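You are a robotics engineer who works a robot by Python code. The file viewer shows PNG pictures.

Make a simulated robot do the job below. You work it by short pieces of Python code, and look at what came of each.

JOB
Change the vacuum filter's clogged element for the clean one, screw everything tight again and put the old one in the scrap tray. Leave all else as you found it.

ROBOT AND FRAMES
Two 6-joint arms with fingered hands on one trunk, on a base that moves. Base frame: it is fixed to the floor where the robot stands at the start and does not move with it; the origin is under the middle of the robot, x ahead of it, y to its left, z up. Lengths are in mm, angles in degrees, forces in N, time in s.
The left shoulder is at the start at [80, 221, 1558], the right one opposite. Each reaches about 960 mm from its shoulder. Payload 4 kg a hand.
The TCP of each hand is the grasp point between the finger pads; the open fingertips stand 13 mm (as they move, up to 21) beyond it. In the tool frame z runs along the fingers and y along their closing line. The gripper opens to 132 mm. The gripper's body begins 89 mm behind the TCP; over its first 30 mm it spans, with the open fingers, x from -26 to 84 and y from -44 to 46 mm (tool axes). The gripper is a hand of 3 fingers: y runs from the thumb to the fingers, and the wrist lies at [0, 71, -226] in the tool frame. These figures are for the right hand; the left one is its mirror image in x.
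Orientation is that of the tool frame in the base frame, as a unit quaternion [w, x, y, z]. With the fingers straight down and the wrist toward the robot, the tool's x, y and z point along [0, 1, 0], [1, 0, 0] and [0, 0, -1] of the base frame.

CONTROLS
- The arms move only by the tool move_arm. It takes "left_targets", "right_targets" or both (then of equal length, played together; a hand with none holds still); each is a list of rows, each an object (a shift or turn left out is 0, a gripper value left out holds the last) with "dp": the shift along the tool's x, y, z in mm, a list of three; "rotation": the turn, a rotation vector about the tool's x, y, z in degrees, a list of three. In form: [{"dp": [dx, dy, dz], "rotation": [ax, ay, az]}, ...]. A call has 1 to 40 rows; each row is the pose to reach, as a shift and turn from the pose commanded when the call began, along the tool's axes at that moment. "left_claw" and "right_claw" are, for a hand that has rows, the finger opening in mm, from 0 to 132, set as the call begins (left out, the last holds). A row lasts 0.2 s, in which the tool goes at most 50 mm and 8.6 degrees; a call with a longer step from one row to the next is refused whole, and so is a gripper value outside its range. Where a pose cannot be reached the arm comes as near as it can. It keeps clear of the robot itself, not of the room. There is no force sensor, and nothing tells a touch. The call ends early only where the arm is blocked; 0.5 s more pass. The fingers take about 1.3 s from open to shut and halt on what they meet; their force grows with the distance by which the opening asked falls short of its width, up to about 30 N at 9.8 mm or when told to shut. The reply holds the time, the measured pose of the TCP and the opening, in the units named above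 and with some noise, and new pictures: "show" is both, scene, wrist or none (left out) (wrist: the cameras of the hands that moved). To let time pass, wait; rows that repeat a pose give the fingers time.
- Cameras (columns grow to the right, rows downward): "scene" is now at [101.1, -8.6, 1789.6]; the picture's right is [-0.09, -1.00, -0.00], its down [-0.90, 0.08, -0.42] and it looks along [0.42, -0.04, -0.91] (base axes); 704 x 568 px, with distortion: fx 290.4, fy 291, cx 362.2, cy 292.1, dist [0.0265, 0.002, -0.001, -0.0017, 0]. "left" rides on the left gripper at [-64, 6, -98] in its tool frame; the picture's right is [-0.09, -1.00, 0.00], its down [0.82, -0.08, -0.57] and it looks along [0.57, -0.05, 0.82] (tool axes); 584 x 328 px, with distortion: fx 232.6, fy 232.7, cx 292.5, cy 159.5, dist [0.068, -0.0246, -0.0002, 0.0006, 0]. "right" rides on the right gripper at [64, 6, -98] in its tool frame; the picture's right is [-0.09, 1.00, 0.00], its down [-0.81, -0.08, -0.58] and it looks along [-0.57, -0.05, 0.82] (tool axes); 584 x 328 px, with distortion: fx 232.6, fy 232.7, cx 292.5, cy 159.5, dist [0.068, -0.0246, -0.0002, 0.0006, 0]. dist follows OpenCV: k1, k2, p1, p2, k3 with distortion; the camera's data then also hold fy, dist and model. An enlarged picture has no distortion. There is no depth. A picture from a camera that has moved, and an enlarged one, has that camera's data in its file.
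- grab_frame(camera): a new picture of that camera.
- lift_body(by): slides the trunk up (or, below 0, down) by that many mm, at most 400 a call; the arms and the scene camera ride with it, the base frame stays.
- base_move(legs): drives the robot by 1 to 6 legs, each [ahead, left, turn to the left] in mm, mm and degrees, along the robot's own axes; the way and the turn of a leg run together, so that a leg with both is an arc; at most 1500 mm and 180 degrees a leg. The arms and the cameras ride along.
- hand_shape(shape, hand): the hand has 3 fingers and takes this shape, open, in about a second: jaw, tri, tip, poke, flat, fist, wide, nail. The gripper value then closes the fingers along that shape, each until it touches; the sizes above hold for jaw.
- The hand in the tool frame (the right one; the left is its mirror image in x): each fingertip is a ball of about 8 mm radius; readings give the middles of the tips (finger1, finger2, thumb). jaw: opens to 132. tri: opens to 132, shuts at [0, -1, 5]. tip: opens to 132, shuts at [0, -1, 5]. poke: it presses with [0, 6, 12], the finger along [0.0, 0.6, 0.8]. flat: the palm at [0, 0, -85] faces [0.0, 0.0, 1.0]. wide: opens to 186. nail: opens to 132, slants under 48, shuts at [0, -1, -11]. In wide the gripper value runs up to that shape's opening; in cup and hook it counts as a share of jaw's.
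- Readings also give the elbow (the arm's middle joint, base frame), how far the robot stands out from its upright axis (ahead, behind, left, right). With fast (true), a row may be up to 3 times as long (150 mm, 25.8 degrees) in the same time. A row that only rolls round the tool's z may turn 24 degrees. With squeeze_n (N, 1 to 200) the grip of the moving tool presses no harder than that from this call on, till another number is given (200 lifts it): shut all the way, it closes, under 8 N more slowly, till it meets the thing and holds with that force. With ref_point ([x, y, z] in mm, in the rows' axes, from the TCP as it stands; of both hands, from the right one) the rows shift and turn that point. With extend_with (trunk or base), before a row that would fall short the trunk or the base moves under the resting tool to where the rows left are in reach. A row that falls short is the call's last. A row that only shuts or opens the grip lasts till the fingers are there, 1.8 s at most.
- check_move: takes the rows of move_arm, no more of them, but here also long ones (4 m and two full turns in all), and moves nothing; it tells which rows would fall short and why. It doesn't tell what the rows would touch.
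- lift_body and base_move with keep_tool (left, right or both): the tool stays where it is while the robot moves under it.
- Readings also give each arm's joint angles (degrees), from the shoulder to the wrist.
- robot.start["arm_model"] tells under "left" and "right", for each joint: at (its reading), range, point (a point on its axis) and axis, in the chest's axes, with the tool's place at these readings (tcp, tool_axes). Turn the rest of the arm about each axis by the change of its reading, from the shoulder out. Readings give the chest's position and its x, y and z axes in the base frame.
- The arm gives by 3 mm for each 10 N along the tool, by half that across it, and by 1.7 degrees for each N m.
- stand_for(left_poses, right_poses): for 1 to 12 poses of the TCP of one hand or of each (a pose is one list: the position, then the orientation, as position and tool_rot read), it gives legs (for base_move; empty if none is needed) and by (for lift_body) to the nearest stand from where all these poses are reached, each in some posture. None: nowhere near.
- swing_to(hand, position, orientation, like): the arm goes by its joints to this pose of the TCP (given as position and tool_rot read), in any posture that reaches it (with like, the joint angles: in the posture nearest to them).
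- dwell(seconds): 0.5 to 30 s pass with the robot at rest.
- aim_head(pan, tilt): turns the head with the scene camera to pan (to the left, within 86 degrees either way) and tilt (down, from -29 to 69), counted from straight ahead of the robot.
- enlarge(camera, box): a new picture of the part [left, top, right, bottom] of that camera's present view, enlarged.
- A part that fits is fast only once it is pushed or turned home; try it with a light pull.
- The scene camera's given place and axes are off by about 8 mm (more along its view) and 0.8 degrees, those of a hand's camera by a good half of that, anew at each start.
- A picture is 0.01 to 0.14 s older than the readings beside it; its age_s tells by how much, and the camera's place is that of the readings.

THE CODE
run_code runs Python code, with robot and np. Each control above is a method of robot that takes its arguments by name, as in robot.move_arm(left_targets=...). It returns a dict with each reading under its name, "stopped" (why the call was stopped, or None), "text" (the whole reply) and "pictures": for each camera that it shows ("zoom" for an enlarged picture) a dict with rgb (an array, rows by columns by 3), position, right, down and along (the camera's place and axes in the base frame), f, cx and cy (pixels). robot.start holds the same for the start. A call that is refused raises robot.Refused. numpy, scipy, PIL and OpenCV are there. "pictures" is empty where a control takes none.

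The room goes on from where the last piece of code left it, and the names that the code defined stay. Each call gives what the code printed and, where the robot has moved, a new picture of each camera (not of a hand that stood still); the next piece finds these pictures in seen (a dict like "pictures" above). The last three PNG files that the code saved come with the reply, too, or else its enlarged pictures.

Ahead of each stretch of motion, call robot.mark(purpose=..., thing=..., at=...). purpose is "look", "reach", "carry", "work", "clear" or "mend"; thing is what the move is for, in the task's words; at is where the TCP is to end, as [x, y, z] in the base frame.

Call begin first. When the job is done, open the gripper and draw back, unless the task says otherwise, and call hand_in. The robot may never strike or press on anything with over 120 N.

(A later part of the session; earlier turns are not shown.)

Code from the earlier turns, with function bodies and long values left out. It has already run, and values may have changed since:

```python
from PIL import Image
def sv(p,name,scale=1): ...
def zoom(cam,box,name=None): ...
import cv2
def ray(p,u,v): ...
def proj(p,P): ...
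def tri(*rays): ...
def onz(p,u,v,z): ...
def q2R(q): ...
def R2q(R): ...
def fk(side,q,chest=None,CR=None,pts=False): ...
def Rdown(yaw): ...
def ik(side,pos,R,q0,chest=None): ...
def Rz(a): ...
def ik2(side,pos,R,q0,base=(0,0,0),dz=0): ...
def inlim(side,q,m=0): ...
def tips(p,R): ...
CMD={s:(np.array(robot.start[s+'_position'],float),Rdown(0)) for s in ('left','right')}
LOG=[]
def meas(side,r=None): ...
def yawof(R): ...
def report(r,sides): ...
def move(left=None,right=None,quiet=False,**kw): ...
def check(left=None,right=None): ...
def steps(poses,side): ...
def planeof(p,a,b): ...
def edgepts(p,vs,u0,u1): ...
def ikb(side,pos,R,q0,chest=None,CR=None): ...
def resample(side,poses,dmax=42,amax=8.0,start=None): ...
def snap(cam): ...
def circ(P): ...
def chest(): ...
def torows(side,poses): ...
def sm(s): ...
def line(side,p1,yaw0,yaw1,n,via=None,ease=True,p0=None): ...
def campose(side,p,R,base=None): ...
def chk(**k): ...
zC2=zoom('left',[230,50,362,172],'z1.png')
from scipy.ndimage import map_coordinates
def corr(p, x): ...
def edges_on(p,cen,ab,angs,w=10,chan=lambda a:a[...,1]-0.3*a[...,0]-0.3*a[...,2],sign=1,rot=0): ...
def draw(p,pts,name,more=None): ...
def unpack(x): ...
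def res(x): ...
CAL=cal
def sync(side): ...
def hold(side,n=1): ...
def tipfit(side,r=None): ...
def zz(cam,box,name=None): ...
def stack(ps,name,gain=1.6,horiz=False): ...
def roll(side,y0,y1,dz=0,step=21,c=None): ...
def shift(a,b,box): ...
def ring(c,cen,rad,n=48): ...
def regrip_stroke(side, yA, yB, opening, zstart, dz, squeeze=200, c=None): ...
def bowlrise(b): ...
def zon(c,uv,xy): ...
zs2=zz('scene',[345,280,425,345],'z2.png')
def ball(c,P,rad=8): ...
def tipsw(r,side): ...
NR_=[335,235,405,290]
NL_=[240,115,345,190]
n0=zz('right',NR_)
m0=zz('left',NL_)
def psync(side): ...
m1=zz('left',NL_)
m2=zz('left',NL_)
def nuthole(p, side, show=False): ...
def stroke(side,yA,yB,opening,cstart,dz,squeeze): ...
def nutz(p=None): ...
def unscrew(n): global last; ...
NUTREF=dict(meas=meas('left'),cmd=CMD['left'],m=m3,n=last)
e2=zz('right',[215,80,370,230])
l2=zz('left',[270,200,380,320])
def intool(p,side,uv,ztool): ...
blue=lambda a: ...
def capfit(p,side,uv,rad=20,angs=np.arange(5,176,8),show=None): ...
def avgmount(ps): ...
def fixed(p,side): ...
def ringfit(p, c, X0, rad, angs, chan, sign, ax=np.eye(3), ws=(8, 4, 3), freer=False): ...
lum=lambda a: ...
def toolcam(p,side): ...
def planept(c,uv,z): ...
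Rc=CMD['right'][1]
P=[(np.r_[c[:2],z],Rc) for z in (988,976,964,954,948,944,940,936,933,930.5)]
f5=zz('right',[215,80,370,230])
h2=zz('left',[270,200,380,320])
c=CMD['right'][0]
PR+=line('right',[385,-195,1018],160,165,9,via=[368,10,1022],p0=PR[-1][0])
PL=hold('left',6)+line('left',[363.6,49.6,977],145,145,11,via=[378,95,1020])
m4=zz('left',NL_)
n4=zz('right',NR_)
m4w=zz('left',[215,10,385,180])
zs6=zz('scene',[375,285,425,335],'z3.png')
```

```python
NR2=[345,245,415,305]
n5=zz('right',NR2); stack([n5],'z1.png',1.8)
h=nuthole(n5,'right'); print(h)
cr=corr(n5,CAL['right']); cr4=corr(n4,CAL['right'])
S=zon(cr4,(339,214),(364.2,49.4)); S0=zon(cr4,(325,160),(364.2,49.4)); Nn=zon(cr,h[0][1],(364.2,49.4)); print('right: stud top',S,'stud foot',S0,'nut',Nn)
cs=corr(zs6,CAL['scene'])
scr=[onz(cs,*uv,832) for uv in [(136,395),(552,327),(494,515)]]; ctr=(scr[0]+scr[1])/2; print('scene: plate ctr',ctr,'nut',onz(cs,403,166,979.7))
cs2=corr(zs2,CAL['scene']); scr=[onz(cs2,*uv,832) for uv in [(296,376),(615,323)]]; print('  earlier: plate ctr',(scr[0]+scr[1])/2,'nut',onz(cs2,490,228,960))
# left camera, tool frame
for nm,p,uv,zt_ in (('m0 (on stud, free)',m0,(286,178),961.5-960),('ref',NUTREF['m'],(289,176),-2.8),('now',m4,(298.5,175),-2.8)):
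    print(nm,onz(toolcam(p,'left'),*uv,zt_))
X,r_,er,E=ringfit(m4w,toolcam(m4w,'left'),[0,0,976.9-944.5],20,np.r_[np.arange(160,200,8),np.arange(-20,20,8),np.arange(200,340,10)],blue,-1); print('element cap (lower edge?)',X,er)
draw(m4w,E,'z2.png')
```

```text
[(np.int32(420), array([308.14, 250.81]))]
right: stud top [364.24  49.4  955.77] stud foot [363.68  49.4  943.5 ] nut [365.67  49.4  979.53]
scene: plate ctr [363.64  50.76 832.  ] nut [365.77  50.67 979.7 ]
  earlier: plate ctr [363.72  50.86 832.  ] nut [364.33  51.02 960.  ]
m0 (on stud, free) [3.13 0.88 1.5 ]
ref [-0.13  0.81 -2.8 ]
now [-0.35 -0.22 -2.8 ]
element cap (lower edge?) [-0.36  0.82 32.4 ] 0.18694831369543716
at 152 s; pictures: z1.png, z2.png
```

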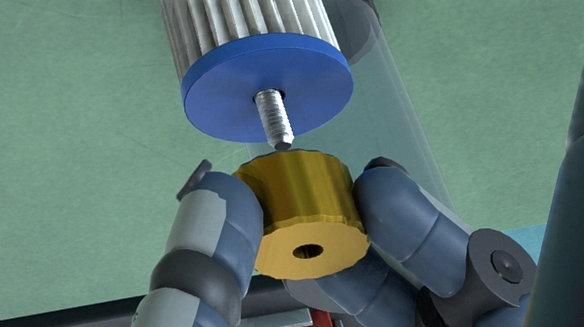

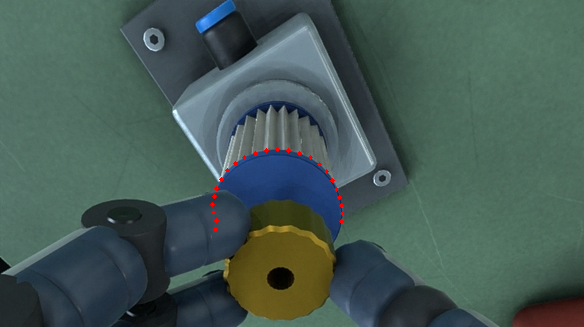

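```python
c=CMD['left'][0]+[-1.3,0.4,0]; R=Rdown(145)
P=[(np.r_[c[:2],z],R) for z in (974,971,968,965,962,960,958.5)]
r=move(left=P); tipfit('left')
n6=zz('right',NR2); m6=zz('left',NL_)
def nutz2():
    p=zz('right',NR2); h=nuthole(p,'right'); ref=shift(n5,p,(190,25,355,85))
    return p,(zon(corr(n5,CAL['right']),h[0][1]-ref[0],(364.2,49.4)) if len(h)==1 else None),ref
print(nutz2()[1:], 'element top level',zon(corr(n5,CAL['right']),(268,96),(364.2,49.4)))
stack([n6,m6],'z1.png',1.8)
```

```text
t 153.8 stopped None chest [-101.1, 3.5, 1582.9] base [-105.6, 2.9, 24.9]
  left pos [362.8  49.  960.6] yaw 145.2 err [0.5, -1.0, 2.1] roterr [-0.11, 0.2, 0.18] w 21.1 q [-44.1, 11.1, 0.0, 79.2, 12.9, -52.0, 159.8]
   tips [[-12.8, 15.2, 4.7], [12.0, 13.8, 5.0], [0.1, -20.2, 3.8]] ctr tool [-1.25 -0.64] r-8 11.6 ctr base [364.03  49.65 956.09]
(array([364.15,  49.4 , 964.04]), (array([-1.21, -0.5 ], dtype=float32), 0.8854225873947144)) element top level [364.1  49.4 943.9]
at 154 s; pictures: scene, left, z1.png
```

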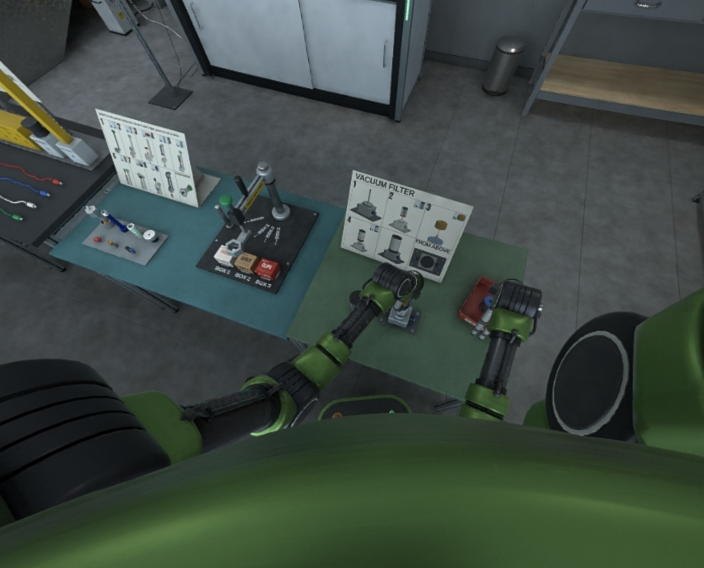

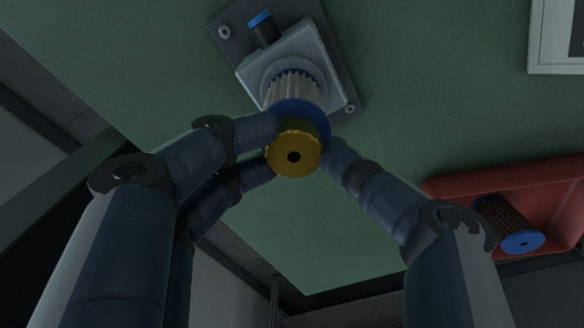

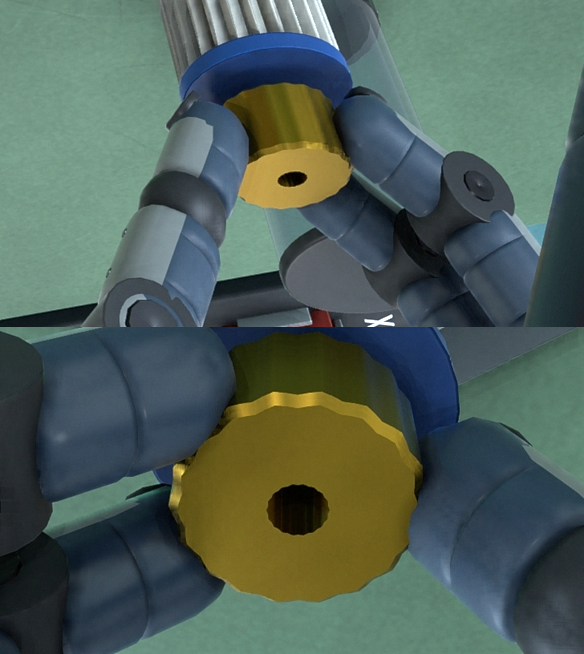

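```python
robot.mark(purpose='work',thing="knurled nut: screw on",at=[364,49,959])
c0=CMD['left'][0]
P=[(c0,Rdown(y)) for y in (140,130)]+roll('left',130,-185,dz=-0.6,c=c0,step=21)
r=move(left=P); tipfit('left')
p,z,ref=nutz2(); print(z,ref); m7=zz('left',NL_)
stack([p,m7],'z1.png',1.8)
```

```text
t 157.8 stopped None chest [-101.2, 3.4, 1582.8] base [-105.6, 2.9, 24.9]
  left pos [363.1  49.5 960.5] yaw 175.2 err [0.8, -0.5, 2.6] roterr [-0.01, -0.16, 0.22] w 20.8 q [-48.7, 11.3, 0.0, 78.8, -15.3, -52.4, -155.8]
   tips [[-12.0, 15.0, 3.3], [12.0, 13.8, 5.0], [0.0, -20.1, 2.0]] ctr tool [-0.76 -0.76] r-8 11.36 ctr base [363.93  50.19 957.07]
[364.24  49.4  963.  ] (array([-2.23, -0.91], dtype=float32), 0.8775069713592529)
at 158 s; pictures: scene, left, z1.png
```

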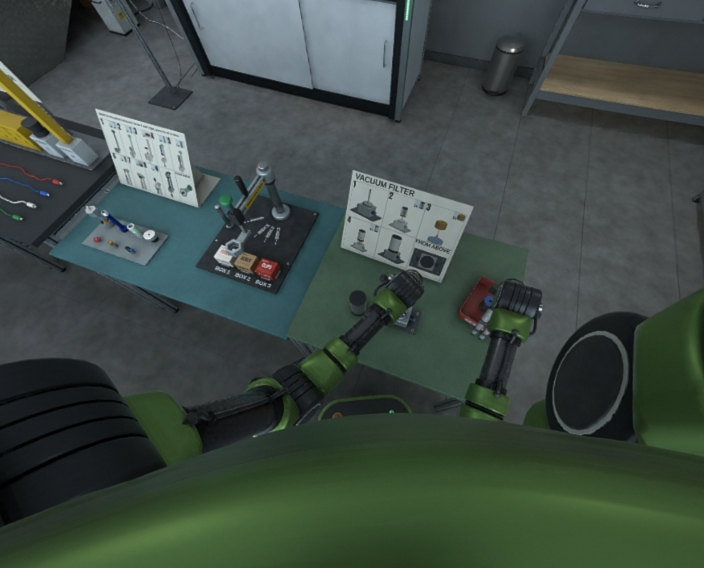

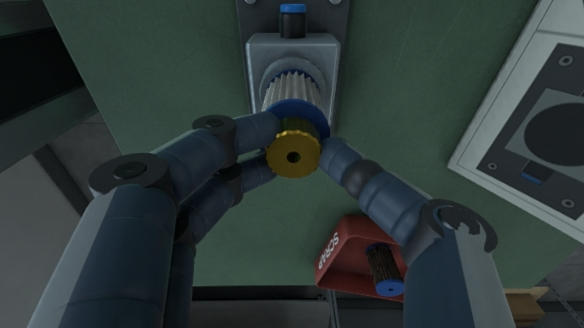

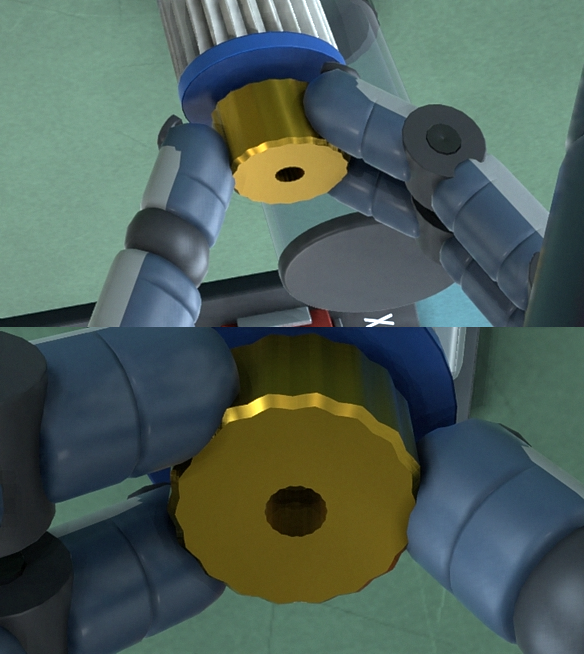

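```python
NZ2=[964.04,963.0]
def screwon(n):
    global last,lastm
    for i in range(n):
        cN=np.r_[[363.2,50.2],max(NZ2[-1]-1.5,959.3)]
        r=stroke('left',145,-185,42,cN,-1.2,15)
        p,z,ref=nutz2(); last=p; lastm=zz('left',NL_)
        print('   nut top',z,ref)
        if r['stopped'] or z is None: return 'look'
        NZ2.append(z[2])
        if NZ2[-2]-NZ2[-1]<0.55: return 'stalled'
print(screwon(3))
stack([last,lastm],'z1.png',1.8)
```

```text
t 167.4 open err [ 1.1 -0.7 -0.9] end pos [363.2  50.1 959. ] err [ 0.  -0.1 -1.3] yaw 175.1 w 21.2 tipctr [-0.23 -0.37] 11.4 chest [-100.0, 3.0, 1582.9]
   nut top [364.24  49.4  962.19] (array([-1.86,  0.8 ], dtype=float32), 0.8804166316986084)
t 177.1 open err [-1.5  -0.3   0.01] end pos [364.   51.  959.6] err [0.8  0.8  0.11] yaw 175.2 w 20.5 tipctr [ 0.59 -0.35] 11.0 chest [-99.8, 2.7, 1582.2]
   nut top [364.24  49.4  961.31] (array([-2.08,  0.27], dtype=float32), 0.8525214195251465)
t 186.4 open err [-0.3  -0.7   0.39] end pos [364.1  50.5 957.8] err [ 0.9   0.3  -0.81] yaw 175.2 w 20.6 tipctr [ 0.2  -0.78] 12.1 chest [-99.3, 3.0, 1582.2]
   nut top [364.23  49.4  960.32] (array([-1.46,  0.38], dtype=float32), 0.8553386926651001)
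None
at 186 s; pictures: scene, z1.png
```

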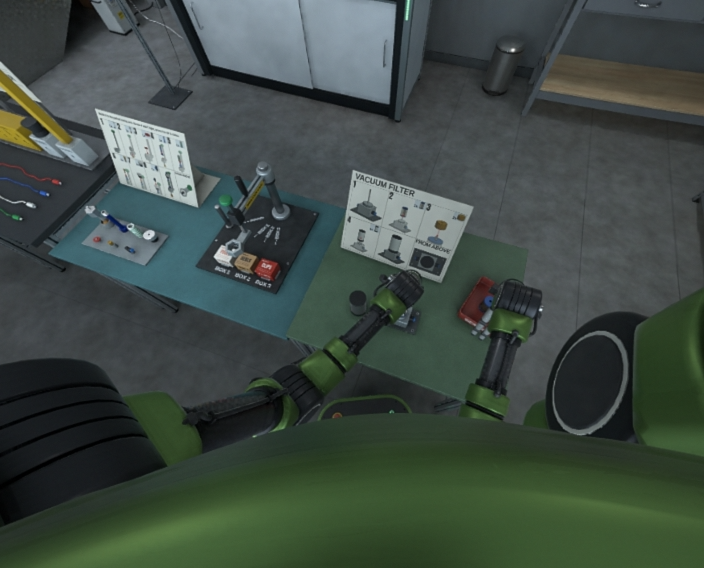

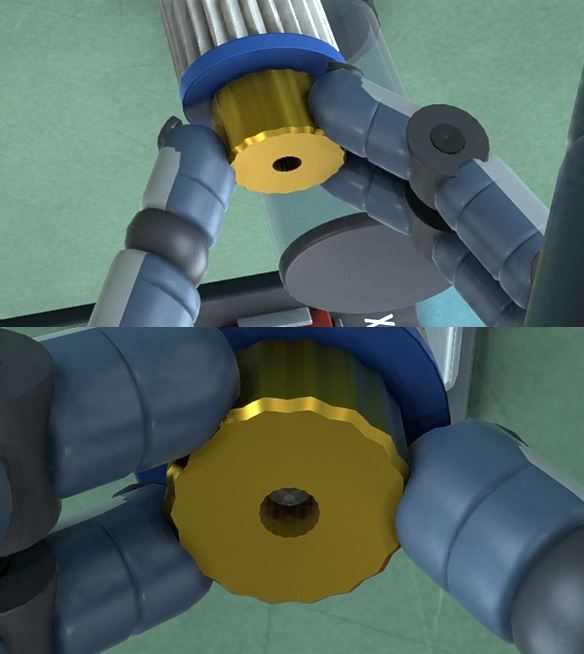

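```python
def knurl(p,N=20):
    c=toolcam(p,'left'); a=p['rgb'].astype(np.float32)
    y=cv2.GaussianBlur(a[...,0]-a[...,2],(0,0),1.0)
    h=nuthole_l(p); X=onz(c,*h,-1.5)
    th=np.radians(np.arange(-50,50.1,1)); rr=np.arange(11.5,16.5,0.05); out=[]
    for t in th:
        uv=np.array([proj(c,X+r_*np.array([np.cos(t),np.sin(t),0])) for r_ in (rr[0],rr[-1])])
        s=np.linspace(0,1,len(rr)); v=map_coordinates(y,[uv[0,1]+s*(uv[1,1]-uv[0,1]),uv[0,0]+s*(uv[1,0]-uv[0,0])],order=1)
        out.append(rr[np.argmin(np.gradient(v))])
    out=np.array(out)
    A=np.c_[np.cos(N*th),np.sin(N*th),np.ones_like(th),th,th**2]; s=np.linalg.lstsq(A,out,rcond=None)[0]
    return round(float(np.degrees(np.arctan2(s[1],s[0]))/N),1),round(float(np.hypot(s[0],s[1])),2)
def nuthole_l(p):
    a=cv2.GaussianBlur(p['rgb'].astype(np.float32),(0,0),1.5); v=a[...,0]
    ref=np.median(v[225:245,260:320]); m=(v<0.72*ref).astype(np.uint8); m[:120]=0; m[240:]=0; m[:,:225]=0; m[:,350:]=0
    n,lab,st,cen=cv2.connectedComponentsWithStats(m); i=1+np.argmax(st[1:,4]); x,y,w,h=st[i][:4]
    return (x+w/2-0.5,y+h/2-0.5)
for N in (18,20,24): print(N,[knurl(p,N) for p in (m0,m1,m2,m4,m6,m7,lastm)])
robot.mark(purpose='work',thing="knurled nut: tighten",at=[364,49,959])
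cc=CMD['left'][0].copy(); cN=np.r_[363.2,50.0,959.3]; n=15
P=hold('left')+[(cc+(cN-cc)*i/n,Rdown(-185+330*i/n)) for i in range(1,n+1)]
r=move(left=P,left_claw=42,squeeze_n=200)
k0=zz('left',NL_); print('open',knurl(k0))
r=move(left=hold('left')+roll('left',145,45,dz=-0.3,step=17),left_claw=0); tipfit('left')
k1=zz('left',NL_); p,z,ref=nutz2(); print(knurl(k1),z)
stack([k0,k1],'z1.png',1.8)
```

```text
18 [(-4.9, 0.2), (-4.6, 0.22), (-5.4, 0.22), (4.9, 0.18), (4.7, 0.19), (3.1, 0.21), (3.9, 0.2)]
20 [(-4.8, 0.05), (-3.0, 0.06), (-5.0, 0.1), (4.1, 0.09), (3.9, 0.1), (3.0, 0.09), (3.4, 0.1)]
24 [(-4.9, 0.02), (-7.2, 0.02), (2.5, 0.03), (-3.9, 0.04), (-4.0, 0.04), (-5.1, 0.03), (-4.7, 0.03)]
t 191.1 stopped None chest [-99.5, 2.8, 1582.3] base [-105.5, 2.9, 24.9]
  left pos [363.2  48.5 959.3] yaw 145.0 err [0.0, -1.5, 0.0] roterr [-0.21, 0.15, 0.03] w 42.1 q [-44.0, 11.3, 0.0, 78.8, 13.1, -51.9, 159.5]
open (-5.3, 0.07)
t 194.5 stopped None chest [-99.7, 4.6, 1581.7] base [-105.5, 3.0, 24.9]
  left pos [362.7  49.4 955.7] yaw 45.2 err [-0.5, -0.6, -3.3] roterr [0.26, 0.02, 0.23] w 21.0 q [-39.5, 30.0, 0.0, 50.6, 34.3, -101.2, 60.4]
   tips [[-12.0, 15.5, 3.4], [12.0, 14.2, 5.2], [-0.8, -19.3, 3.4]] ctr tool [-0.81 -0.1 ] r-8 11.2 ctr base [363.2   48.78 951.7 ]
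(4.7, 0.12) None
at 194 s; pictures: scene, left, z1.png
```

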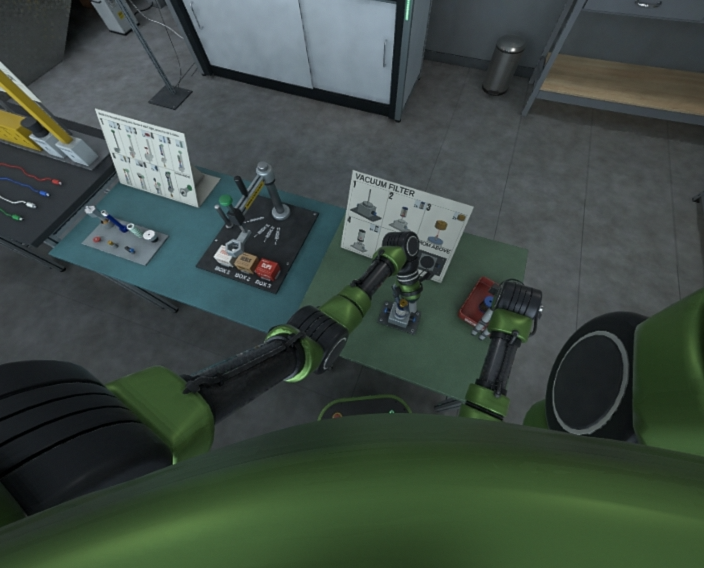

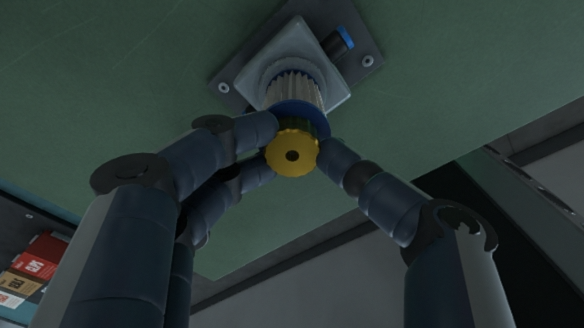

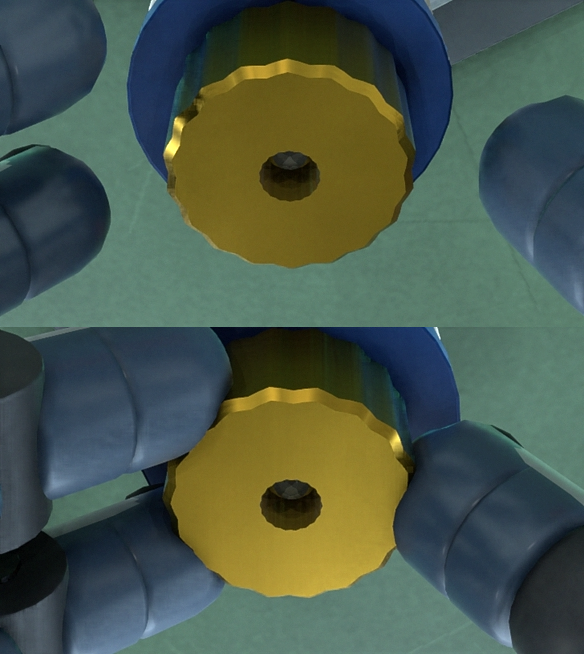

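```python
def knurl18(p): return knurl(p,18)
print(knurl18(k0),knurl18(k1))
c0=CMD['left'][0]+[0,0,1.0]
r=move(left=[(c0,Rdown(38))]); tipfit('left')
k2=zz('left',NL_); print(knurl18(k2))
zs7=zz('scene',[385,290,420,325],'z2.png')
stack([k1,k2],'z1.png',1.8)
```

```text
(-5.4, 0.21) (5.7, 0.18)
t 195.2 stopped None chest [-99.2, 4.8, 1582.7] base [-105.5, 2.9, 24.9]
  left pos [362.6  49.4 956.2] yaw 38.0 err [-0.6, -0.6, -3.8] roterr [0.05, -0.15, 0.05] w 20.4 q [-40.0, 31.5, 0.0, 48.3, 31.9, -104.0, 54.1]
   tips [[-12.0, 15.5, 3.4], [12.0, 14.2, 5.2], [-0.8, -19.3, 3.4]] ctr tool [-0.81 -0.1 ] r-8 11.2 ctr base [363.03  48.7  952.2 ]
(5.3, 0.17)
at 195 s; pictures: scene, left, z2.png, z1.png
```

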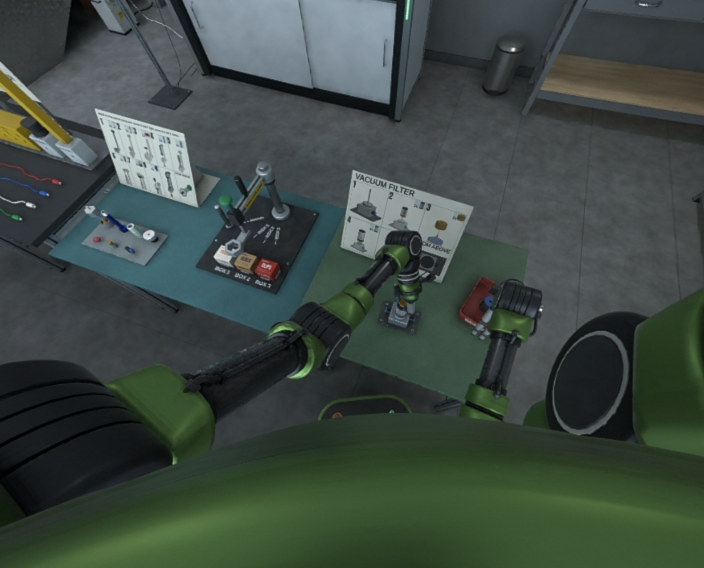

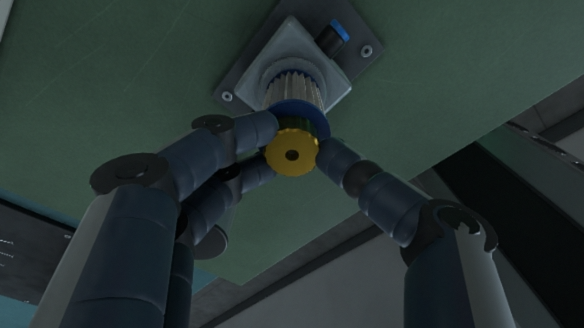

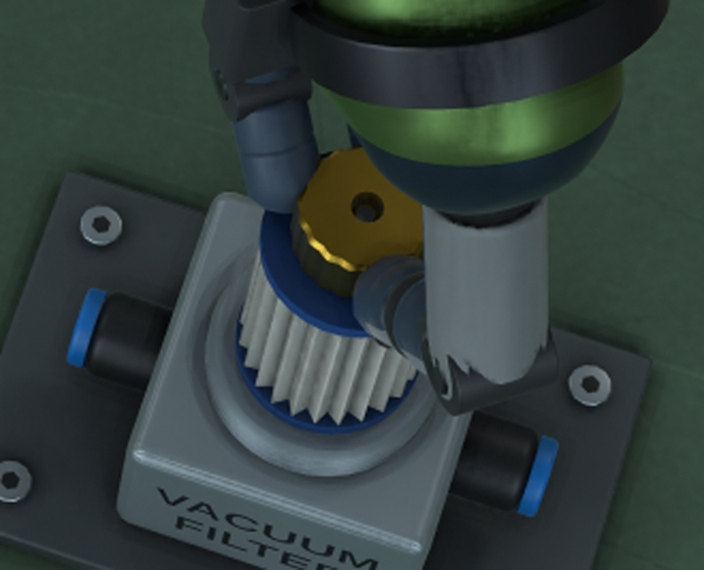

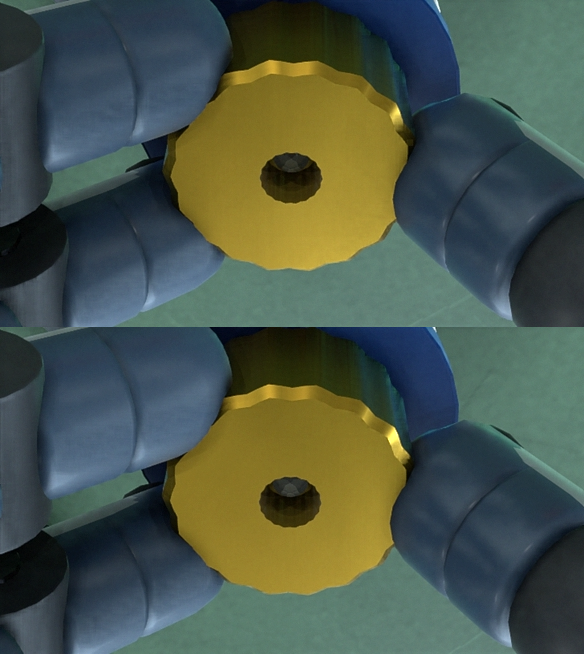

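```python
yaw=38; ph=[knurl18(k2)[0]]
for i in range(8):
    r=move(left=roll('left',yaw,yaw-26,step=13),quiet=True); yaw-=26
    k=zz('left',NL_); ph.append(knurl18(k)[0]); p,Rm=meas('left')
    dy=(yawof(Rm)-yaw+180)%360-180
    print(yaw,'lag',round(dy,2),'phase',knurl18(k),'pos',p,r['left_fingertips'],r['stopped'])
    if r['stopped'] or abs((ph[-1]-ph[-2]+10)%20-10)>2 or dy>0.7: break
k3=k; stack([k2,k3],'z1.png',1.8)
```

```text
12 lag 0.34 phase (5.1, 0.16) pos [363.   49.9 956.2] [[-12.0, 15.5, 3.4], [12.0, 14.2, 5.2], [-0.8, -19.3, 3.4]] None
-14 lag 0.19 phase (4.4, 0.18) pos [364.2  49.8 958.7] [[-12.0, 15.5, 3.4], [12.0, 14.2, 5.2], [-0.8, -19.3, 3.4]] None
-40 lag 0.41 phase (-0.2, 0.16) pos [363.3  50.4 959. ] [[-12.0, 15.5, 3.4], [13.0, 13.4, 4.8], [-0.8, -19.3, 3.4]] None
at 198 s; pictures: scene, left, z1.png
```

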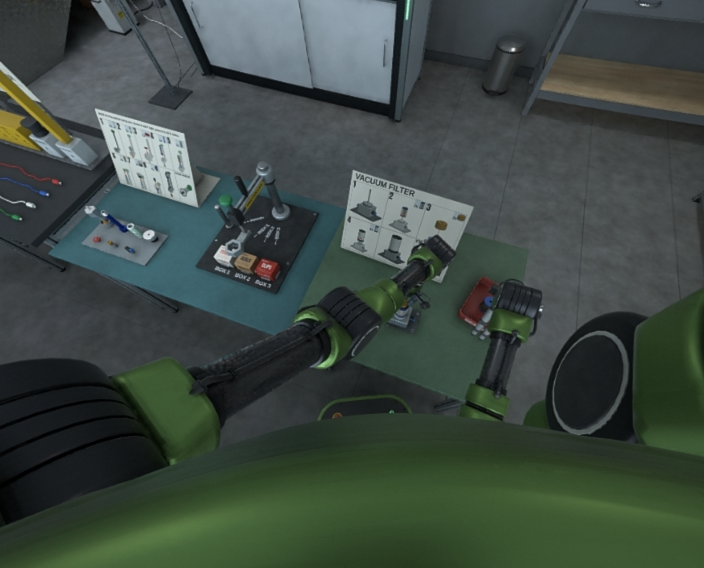

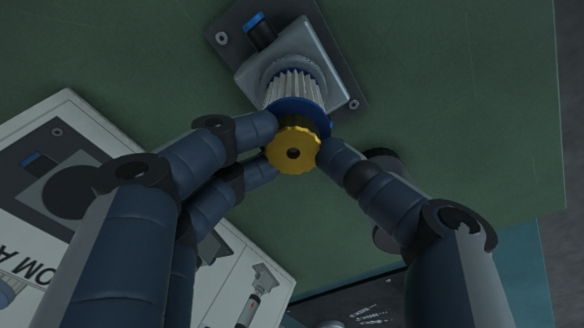

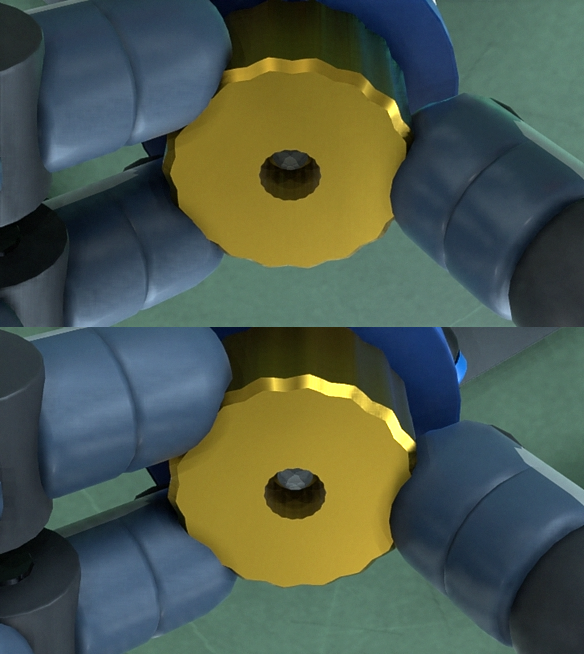

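```python
for i in range(5):
    r=move(left=roll('left',yaw,yaw-8,step=8),quiet=True); yaw-=8
    k=zz('left',NL_); ph.append(knurl18(k)[0]); p,Rm=meas('left')
    dy=(yawof(Rm)-yaw+180)%360-180; slip=-((ph[-1]-ph[-2]+10)%20-10)
    print(yaw,'lag',round(dy,2),'phase',knurl18(k),'slip',round(slip,1),'pos',p,r['left_fingertips'],r['stopped'])
    if r['stopped'] or slip>6: break
k4=k; stack([k3,k4],'z1.png',1.8)
```

```text
-48 lag 0.56 phase (-1.8, 0.17) slip 1.6 pos [363.7  50.4 959.1] [[-12.0, 15.5, 3.4], [13.0, 13.4, 4.8], [-0.8, -19.3, 3.4]] None
-56 lag 0.69 phase (-4.6, 0.16) slip 2.8 pos [365.3  50.3 958.5] [[-12.3, 15.9, 5.2], [13.0, 13.4, 4.8], [-0.8, -19.3, 3.4]] None
-64 lag 0.82 phase (-7.5, 0.19) slip 2.9 pos [365.6  50.2 958.6] [[-12.3, 15.9, 5.2], [13.0, 13.4, 4.8], [-0.8, -19.3, 3.4]] None
-72 lag 0.64 phase (9.0, 0.21) slip 3.5 pos [365.6  51.  958.9] [[-11.9, 16.4, 4.6], [13.0, 13.4, 4.8], [-0.8, -19.3, 3.4]] None
-80 lag 0.33 phase (1.7, 0.14) slip 7.3 pos [368.5  51.6 959.5] [[-11.9, 16.4, 4.6], [12.4, 10.0, 4.1], [0.4, -18.1, 3.8]] None
at 202 s; pictures: scene, left, z1.png
```

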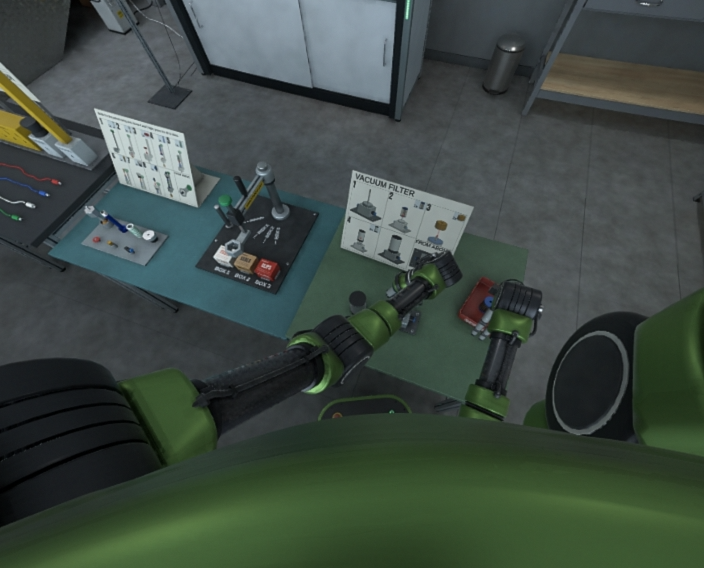

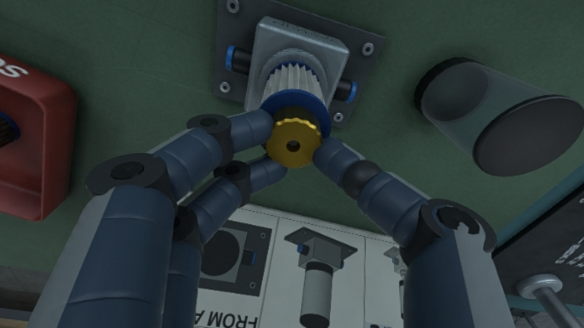

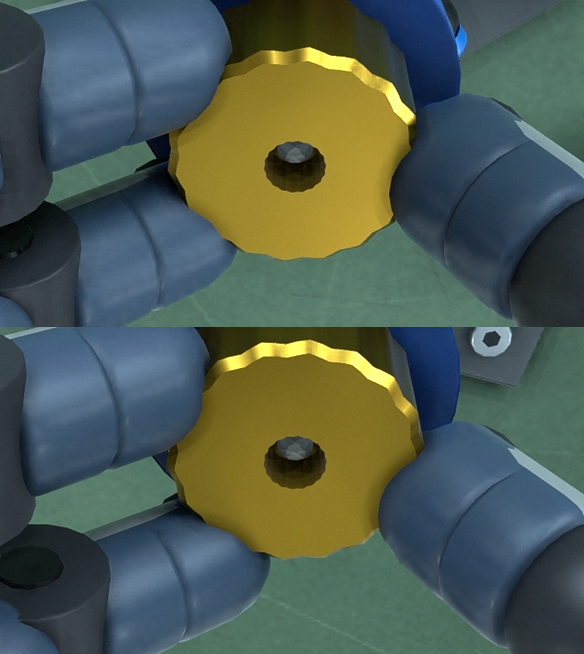

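```python
robot.mark(purpose='clear',thing="knurled nut",at=[363,50,966])
c0=CMD['left'][0].copy()
P=hold('left')+roll('left',-80,80,dz=3,step=23)
p1=P[-1][0]
W=[(np.r_[p1[:2],972],Rdown(88)),(np.array([363,53,986.]),Rdown(96)),(np.array([361,68,994.]),Rdown(104)),(np.array([358,96,994.]),Rdown(112)),(np.array([354,128,988.]),Rdown(120)),(np.array([350,158,977.]),Rdown(128)),(np.array([347,181,964.]),Rdown(135)),(np.array([345,194,952.]),Rdown(141)),(np.array([344.3,199,943.]),Rdown(145))]
print(chk(left=P+W))
robot.mark(purpose='reach',thing="vacuum filter's bowl",at=[344,199,903])
r=move(left=P+W,left_claw=80)
p,z,ref=nutz2(); print(z,ref)
nT=zz('right',[345,225,415,285]); 
B0=zz('left',[215,60,375,200]); stack([nT,B0],'z1.png',1.8)
zs8=zz('scene',[380,290,425,330],'z2.png')
```

```text
every row is in reach
t 207.1 stopped None chest [-101.2, 4.4, 1583.0] base [-105.5, 2.9, 24.9]
  left pos [346.  199.1 943.3] yaw 145.2 err [1.7, 0.1, 0.3] roterr [-0.15, 0.05, 0.18] w 79.1 q [-24.7, 4.7, 0.0, 84.4, 26.2, -57.4, 136.7]
[364.14  49.4  960.08] (array([-2.14, -0.74], dtype=float32), 0.8824076056480408)
at 207 s; pictures: scene, left, z1.png, z2.png
```

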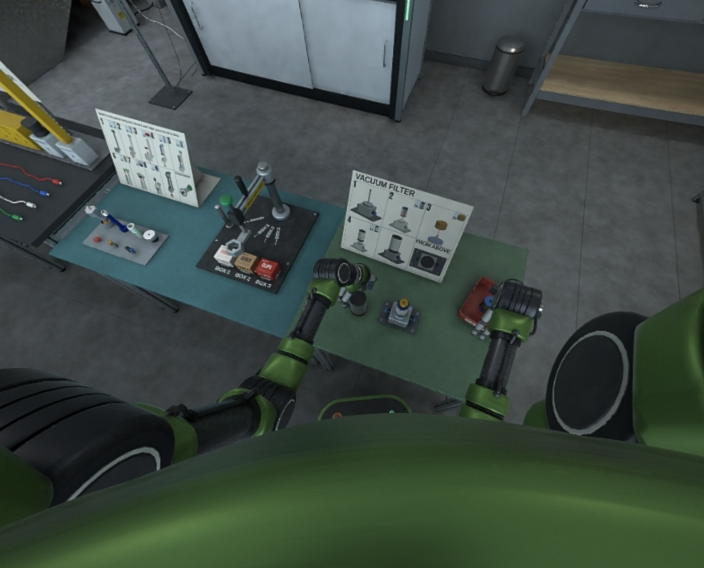

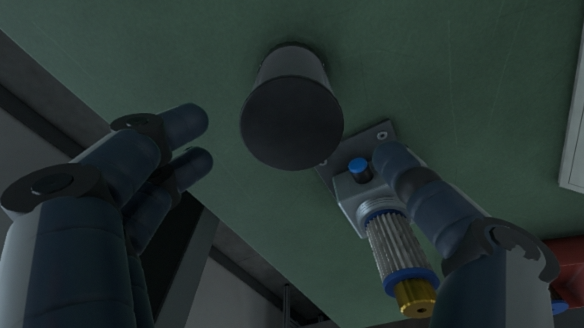

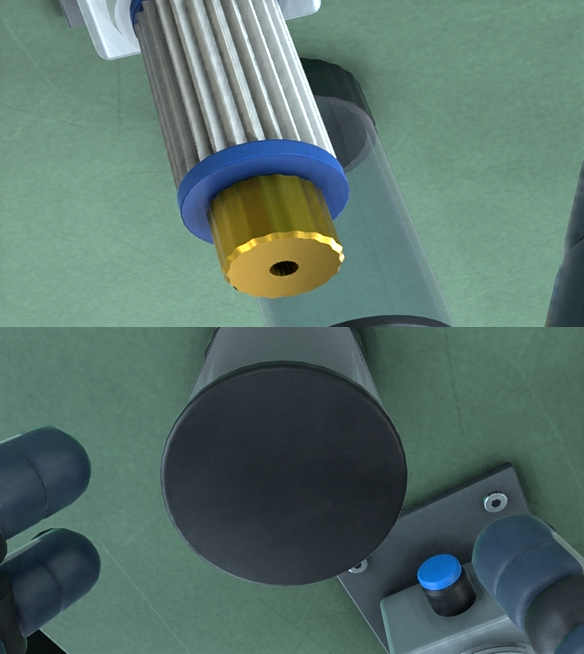

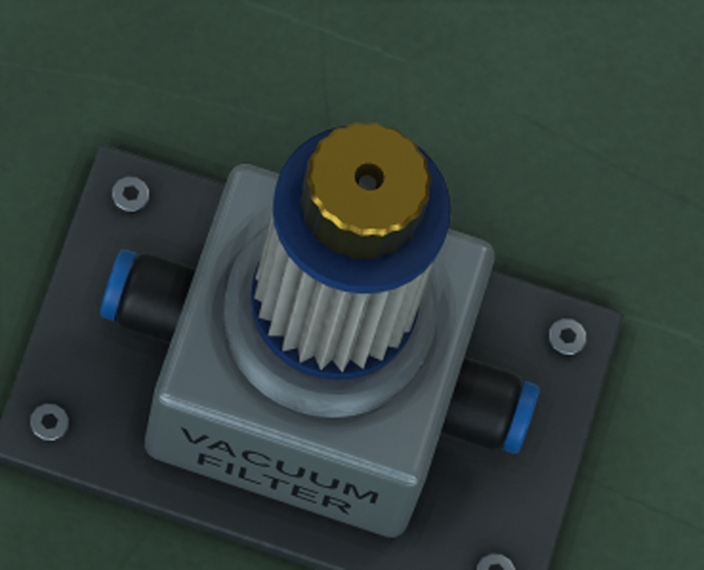

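```python
def capz(p):
    c=corr(p,CAL['right']); h=nuthole(p,'right')[0][1]; N=zon(c,h,(364.2,49.4))
    best=[]
    for z in np.arange(938,944,0.1):
        pass
    X,r_,er,E=ringfit(p,c,[N[0],N[1],940.5],20,np.arange(215,326,6),blue,-1)
    return N,X,er
print('before',capz(n0)); print('now',capz(nT))
green=lambda a:a[...,1]-0.5*a[...,0]-0.5*a[...,2]
c=toolcam(B0,'left')
X,r_,er,E=ringfit(B0,c,[0,0,943.3-922.4],29,np.r_[np.arange(0,30,8),np.arange(70,200,8)],green,1,freer=True); print(X,r_,er)
p,Rm=meas('left'); print(p+Rm@X)
draw(B0,E,'z1.png')
# how the bowl lay when it was gripped on the filter
c=toolcam(zC2,'left'); print('ref view',ringfit(zC2,c,[0,0,1005.2-970.8],29,np.arange(10,171,10),green,1,freer=True)[:3])
```

```text
before (array([362.98,  49.41, 959.71]), array([363.04,  48.79, 940.5 ]), np.float64(0.043800916414052586))
now (array([364.85,  49.4 , 960.47]), array([364.88,  49.74, 940.5 ]), np.float64(0.06988751684377335))
[-1.07  1.27 20.9 ] 29.241606274644536 0.050073299344197054
[345.55 200.65 922.4 ]
ref view (array([ 2.11, -1.27, 34.4 ]), np.float64(29.46610085866292), np.float64(0.03625173393175232))
at 207 s; pictures: z1.png
```

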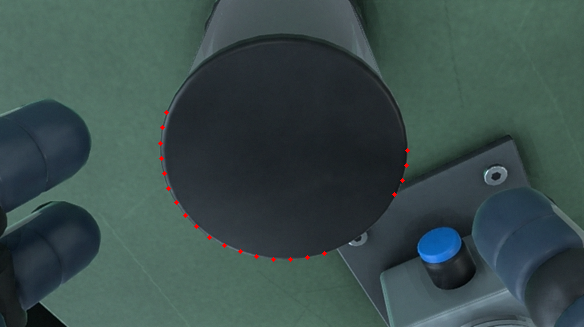

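```python
Rc=CMD['left'][1]; c=CMD['left'][0]+Rc@np.array([-0.8,1.2,0])
P=[(np.r_[c[:2],z],Rc) for z in (933,918,907,903)]
r=move(left=P,left_claw=72)
B1=zz('left',[200,40,390,240])
r=move(left=hold('left'),left_claw=0,squeeze_n=20); tipfit('left')
B2=zz('left',[200,40,390,240])
def bowlintool(p,ztop):
    c=toolcam(p,'left')
    X,r_,er,E=ringfit(p,c,[0,0,ztop],29.3,np.arange(50,131,6),green,1)
    dk=lambda a:a.mean(2)
    Y,r2,er2,E2=ringfit(p,c,[0,0,ztop+97.8],31,np.arange(232,309,4),green,1,ws=(6,3))
    return X,Y,round(er,2),round(er2,2),np.vstack([E,E2])
ims=[]
for p in (B1,B2):
    o=bowlintool(p,-19.5); print(o[:4]); ims.append(draw(p,o[4],None))
Image.fromarray(np.vstack(ims)).save('z1.png')
```

```text
t 209.1 stopped None chest [-101.1, 4.3, 1583.0] base [-105.5, 2.9, 24.9]
  left pos [344.5 200.7 902.7] yaw 145.0 err [0.72, 0.36, -0.3] roterr [0.0, 0.0, 0.03] w 70.8 q [-24.5, 5.7, 0.0, 76.2, 28.6, -51.2, 132.5]
t 210.5 stopped None chest [-101.0, 4.3, 1583.0] base [-105.5, 2.9, 24.9]
  left pos [344.6 200.6 902.6] yaw 145.0 err [0.82, 0.26, -0.4] roterr [0.0, 0.0, 0.03] w 50.9 q [-24.5, 5.7, 0.0, 76.2, 28.6, -51.2, 132.5]
   tips [[-11.7, 34.6, 5.9], [13.2, 34.6, 5.1], [-0.3, -33.4, 2.8]] ctr tool [0.75 1.73] r-8 27.15 ctr base [342.75 200.98 898.  ]
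(array([ -0.49,  -0.86, -19.5 ]), array([ 0.65, -2.05, 78.3 ]), np.float64(0.1), np.float64(0.35))
(array([  0.26,   2.01, -19.5 ]), array([ 0.52,  0.48, 78.3 ]), np.float64(0.06), np.float64(0.37))
at 211 s; pictures: scene, left, z1.png
```

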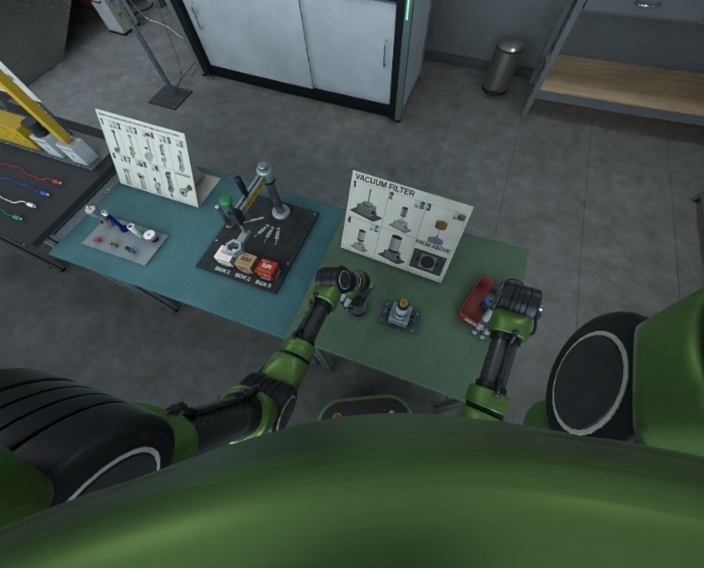

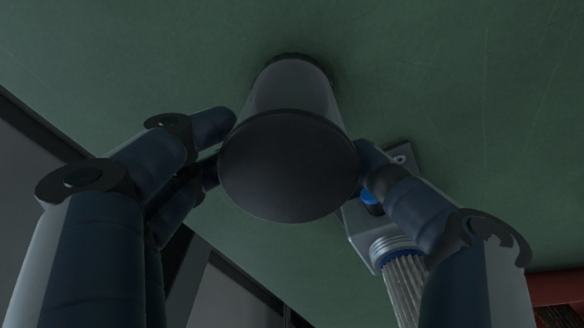

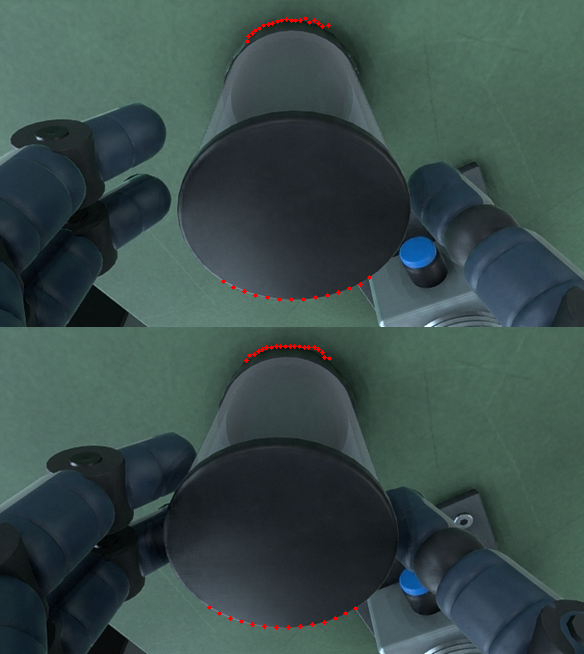

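```python
R=Rdown(145); c=CMD['left'][0]
tgt=np.array([363.9,49.6])-(R@np.array([0.4,0.7,0]))[:2]-np.array([0.6,-0.4])
P=[(np.r_[c[:2],z],R) for z in (910,928,955)]
P+=[(np.array(p,float),R) for p in [(345,193,990),(348,172,1022),(352,140,1046),(357,105,1058),(361,75,1060),(363,56,1057)]]
P+=[(np.r_[tgt,z],R) for z in (1051,1040,1026,1010,992,977,969)]
print(tgt,chk(left=P),steps(P,'left'))
robot.mark(purpose='carry',thing="vacuum filter's bowl: back onto its thread",at=[364,49,961])
r=move(left=P); tipfit('left')
B3=zz('left',[200,40,390,240]); B3z=zz('left',[240,30,350,100])
C3=zz('right',[330,195,395,243]); C3w=zz('right',[325,195,425,320])
stack([B3,B3z],'z1.png',2); stack([C3,C3w],'z2.png',2)
zs9=zz('scene',[380,290,425,330],'z3.png')
print(bowlintool(B3,-19.5)[:4])
```

```text
[364.1   49.93] every row is in reach [(7.0, 0.0), (18.0, 0.0), (27.0, 0.0), (35.8, 0.0), (38.4, 0.0), (40.2, 0.0), (37.3, 0.0), (30.3, 0.0), (19.3, 0.0), (8.6, 0.0), (11.0, 0.0), (14.0, 0.0), (16.0, 0.0), (18.0, 0.0), (15.0, 0.0), (8.0, 0.0)]
t 214.4 stopped None chest [-99.9, 3.7, 1582.5] base [-105.5, 2.9, 24.9]
  left pos [366.6  49.2 967.4] yaw 145.0 err [2.5, -0.73, -1.6] roterr [0.0, 0.0, 0.03] w 51.0 q [-43.9, 11.5, 0.0, 80.0, 12.9, -53.2, 159.8]
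   tips [[-11.5, 33.8, 4.9], [13.2, 34.6, 5.1], [-0.3, -33.4, 2.8]] ctr tool [1.91 1.5 ] r-8 26.97 ctr base [364.28  48.5  963.13]
(array([  0.09,   1.95, -19.5 ]), array([-1.28, -0.07, 78.3 ]), np.float64(0.04), np.float64(0.43))
at 214 s; pictures: scene, left, z1.png, z2.png, z3.png
```

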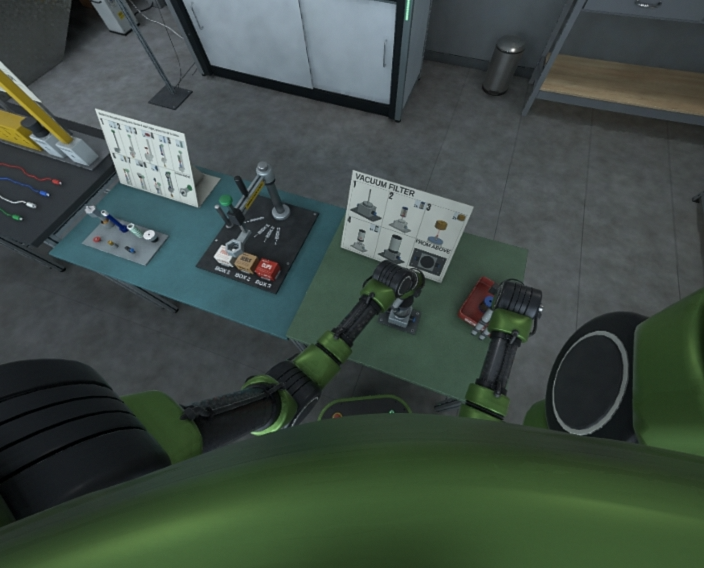

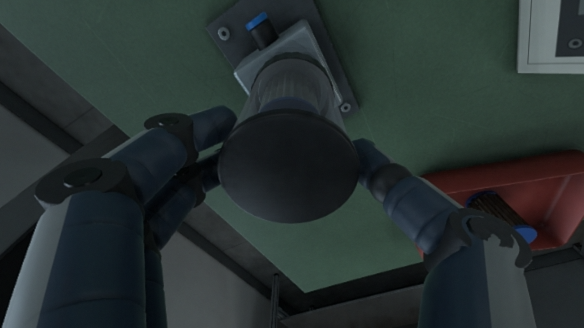

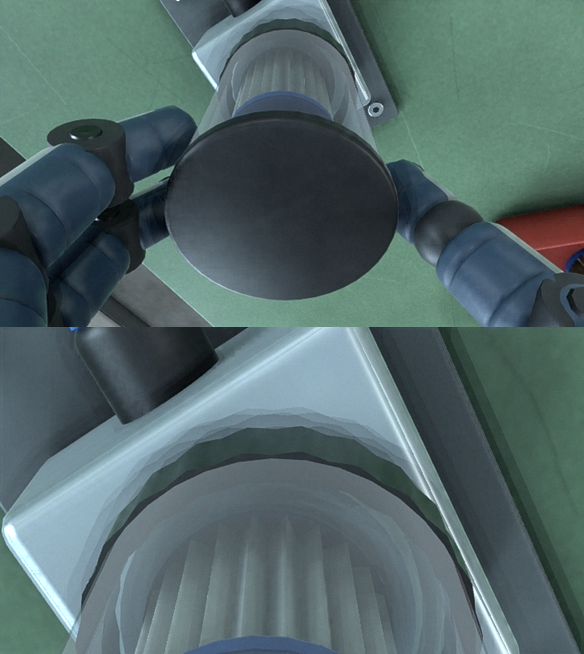

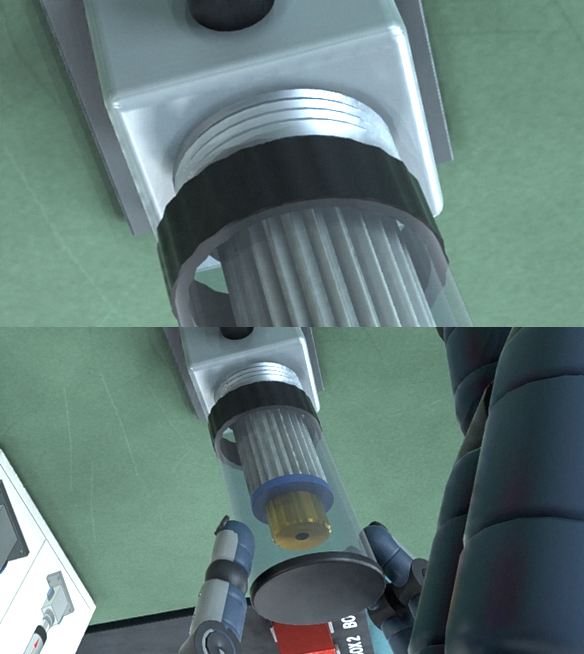

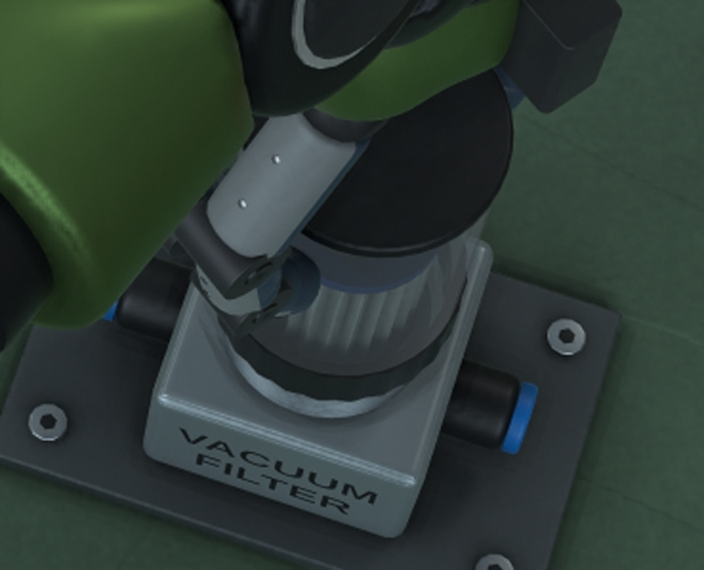

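```python
ims=[]
c=corr(C3,CAL['right'])
X,r_,er,E=ringfit(C3,c,[365.5,49.4,889],31,np.arange(185,340,5),lum,1,ws=(12,6,3)); print('right collar',X,er)
Y,r2,er2,E2=ringfit(C3,c,[364.2,49.4,873],26,np.arange(195,340,8),lum,-1,ws=(6,3)); print('right spigot',Y,er2)
ims.append(draw(C3,np.vstack([E]),None,ring(c,[364.2,49.4,873],26)+ring(c,[364.2,49.4,889],31)))
c=corr(C3w,CAL['right'])
T,r_,er,E=ringfit(C3w,c,[365.5,49.4,987],29.3,np.r_[np.arange(140,190,6),np.arange(-15,10,6)],green,1,ws=(10,4)); print('right top',T,er,'nut',zon(c,(302,209),(364.2,49.4)))
ims.append(draw(C3w,E,None,ring(c,[364.2,49.4,987],29.3)))
Image.fromarray(np.vstack(ims)).save('z1.png')
c=corr(zs9,CAL['scene']); c8=corr(zs8,CAL['scene'])
print('scene plate ctr',(onz(c,47,422,832)+onz(c,566,337,832))/2,(onz(c8,49,421,832)+onz(c8,567,336,832))/2,'nut',onz(c8,369,178,960))
X,r_,er,E=ringfit(zs9,c,[365,50.8,889],31,np.arange(10,150,5),lum,1,ws=(10,5,3)); print('scene collar',X,er)
T,r_,er,E2=ringfit(zs9,c,[365,50.8,987],29.3,np.arange(-35,10,5),green,1,ws=(12,5)); print('scene top',T,er)
draw(zs9,np.vstack([E,E2]),'z2.png',ring(c,[363.8,50.8,889],31)+ring(c,[364.3,50.9,987],29.3))
```

```text
right collar [366.89  52.01 889.  ] 0.2698935286223223
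right spigot [365.35  50.54 873.  ] 0.33187624167246976
right top [364.72  40.69 987.  ] 0.9249995748500014 nut [364.95  49.4  960.35]
scene plate ctr [363.76  50.86 832.  ] [363.91  50.9  832.  ] nut [364.02  50.82 960.  ]
scene collar [368.53  50.98 889.  ] 0.2898436776053273
scene top [366.2   51.98 987.  ] 0.27484449280853457
at 214 s; pictures: z1.png, z2.png
```

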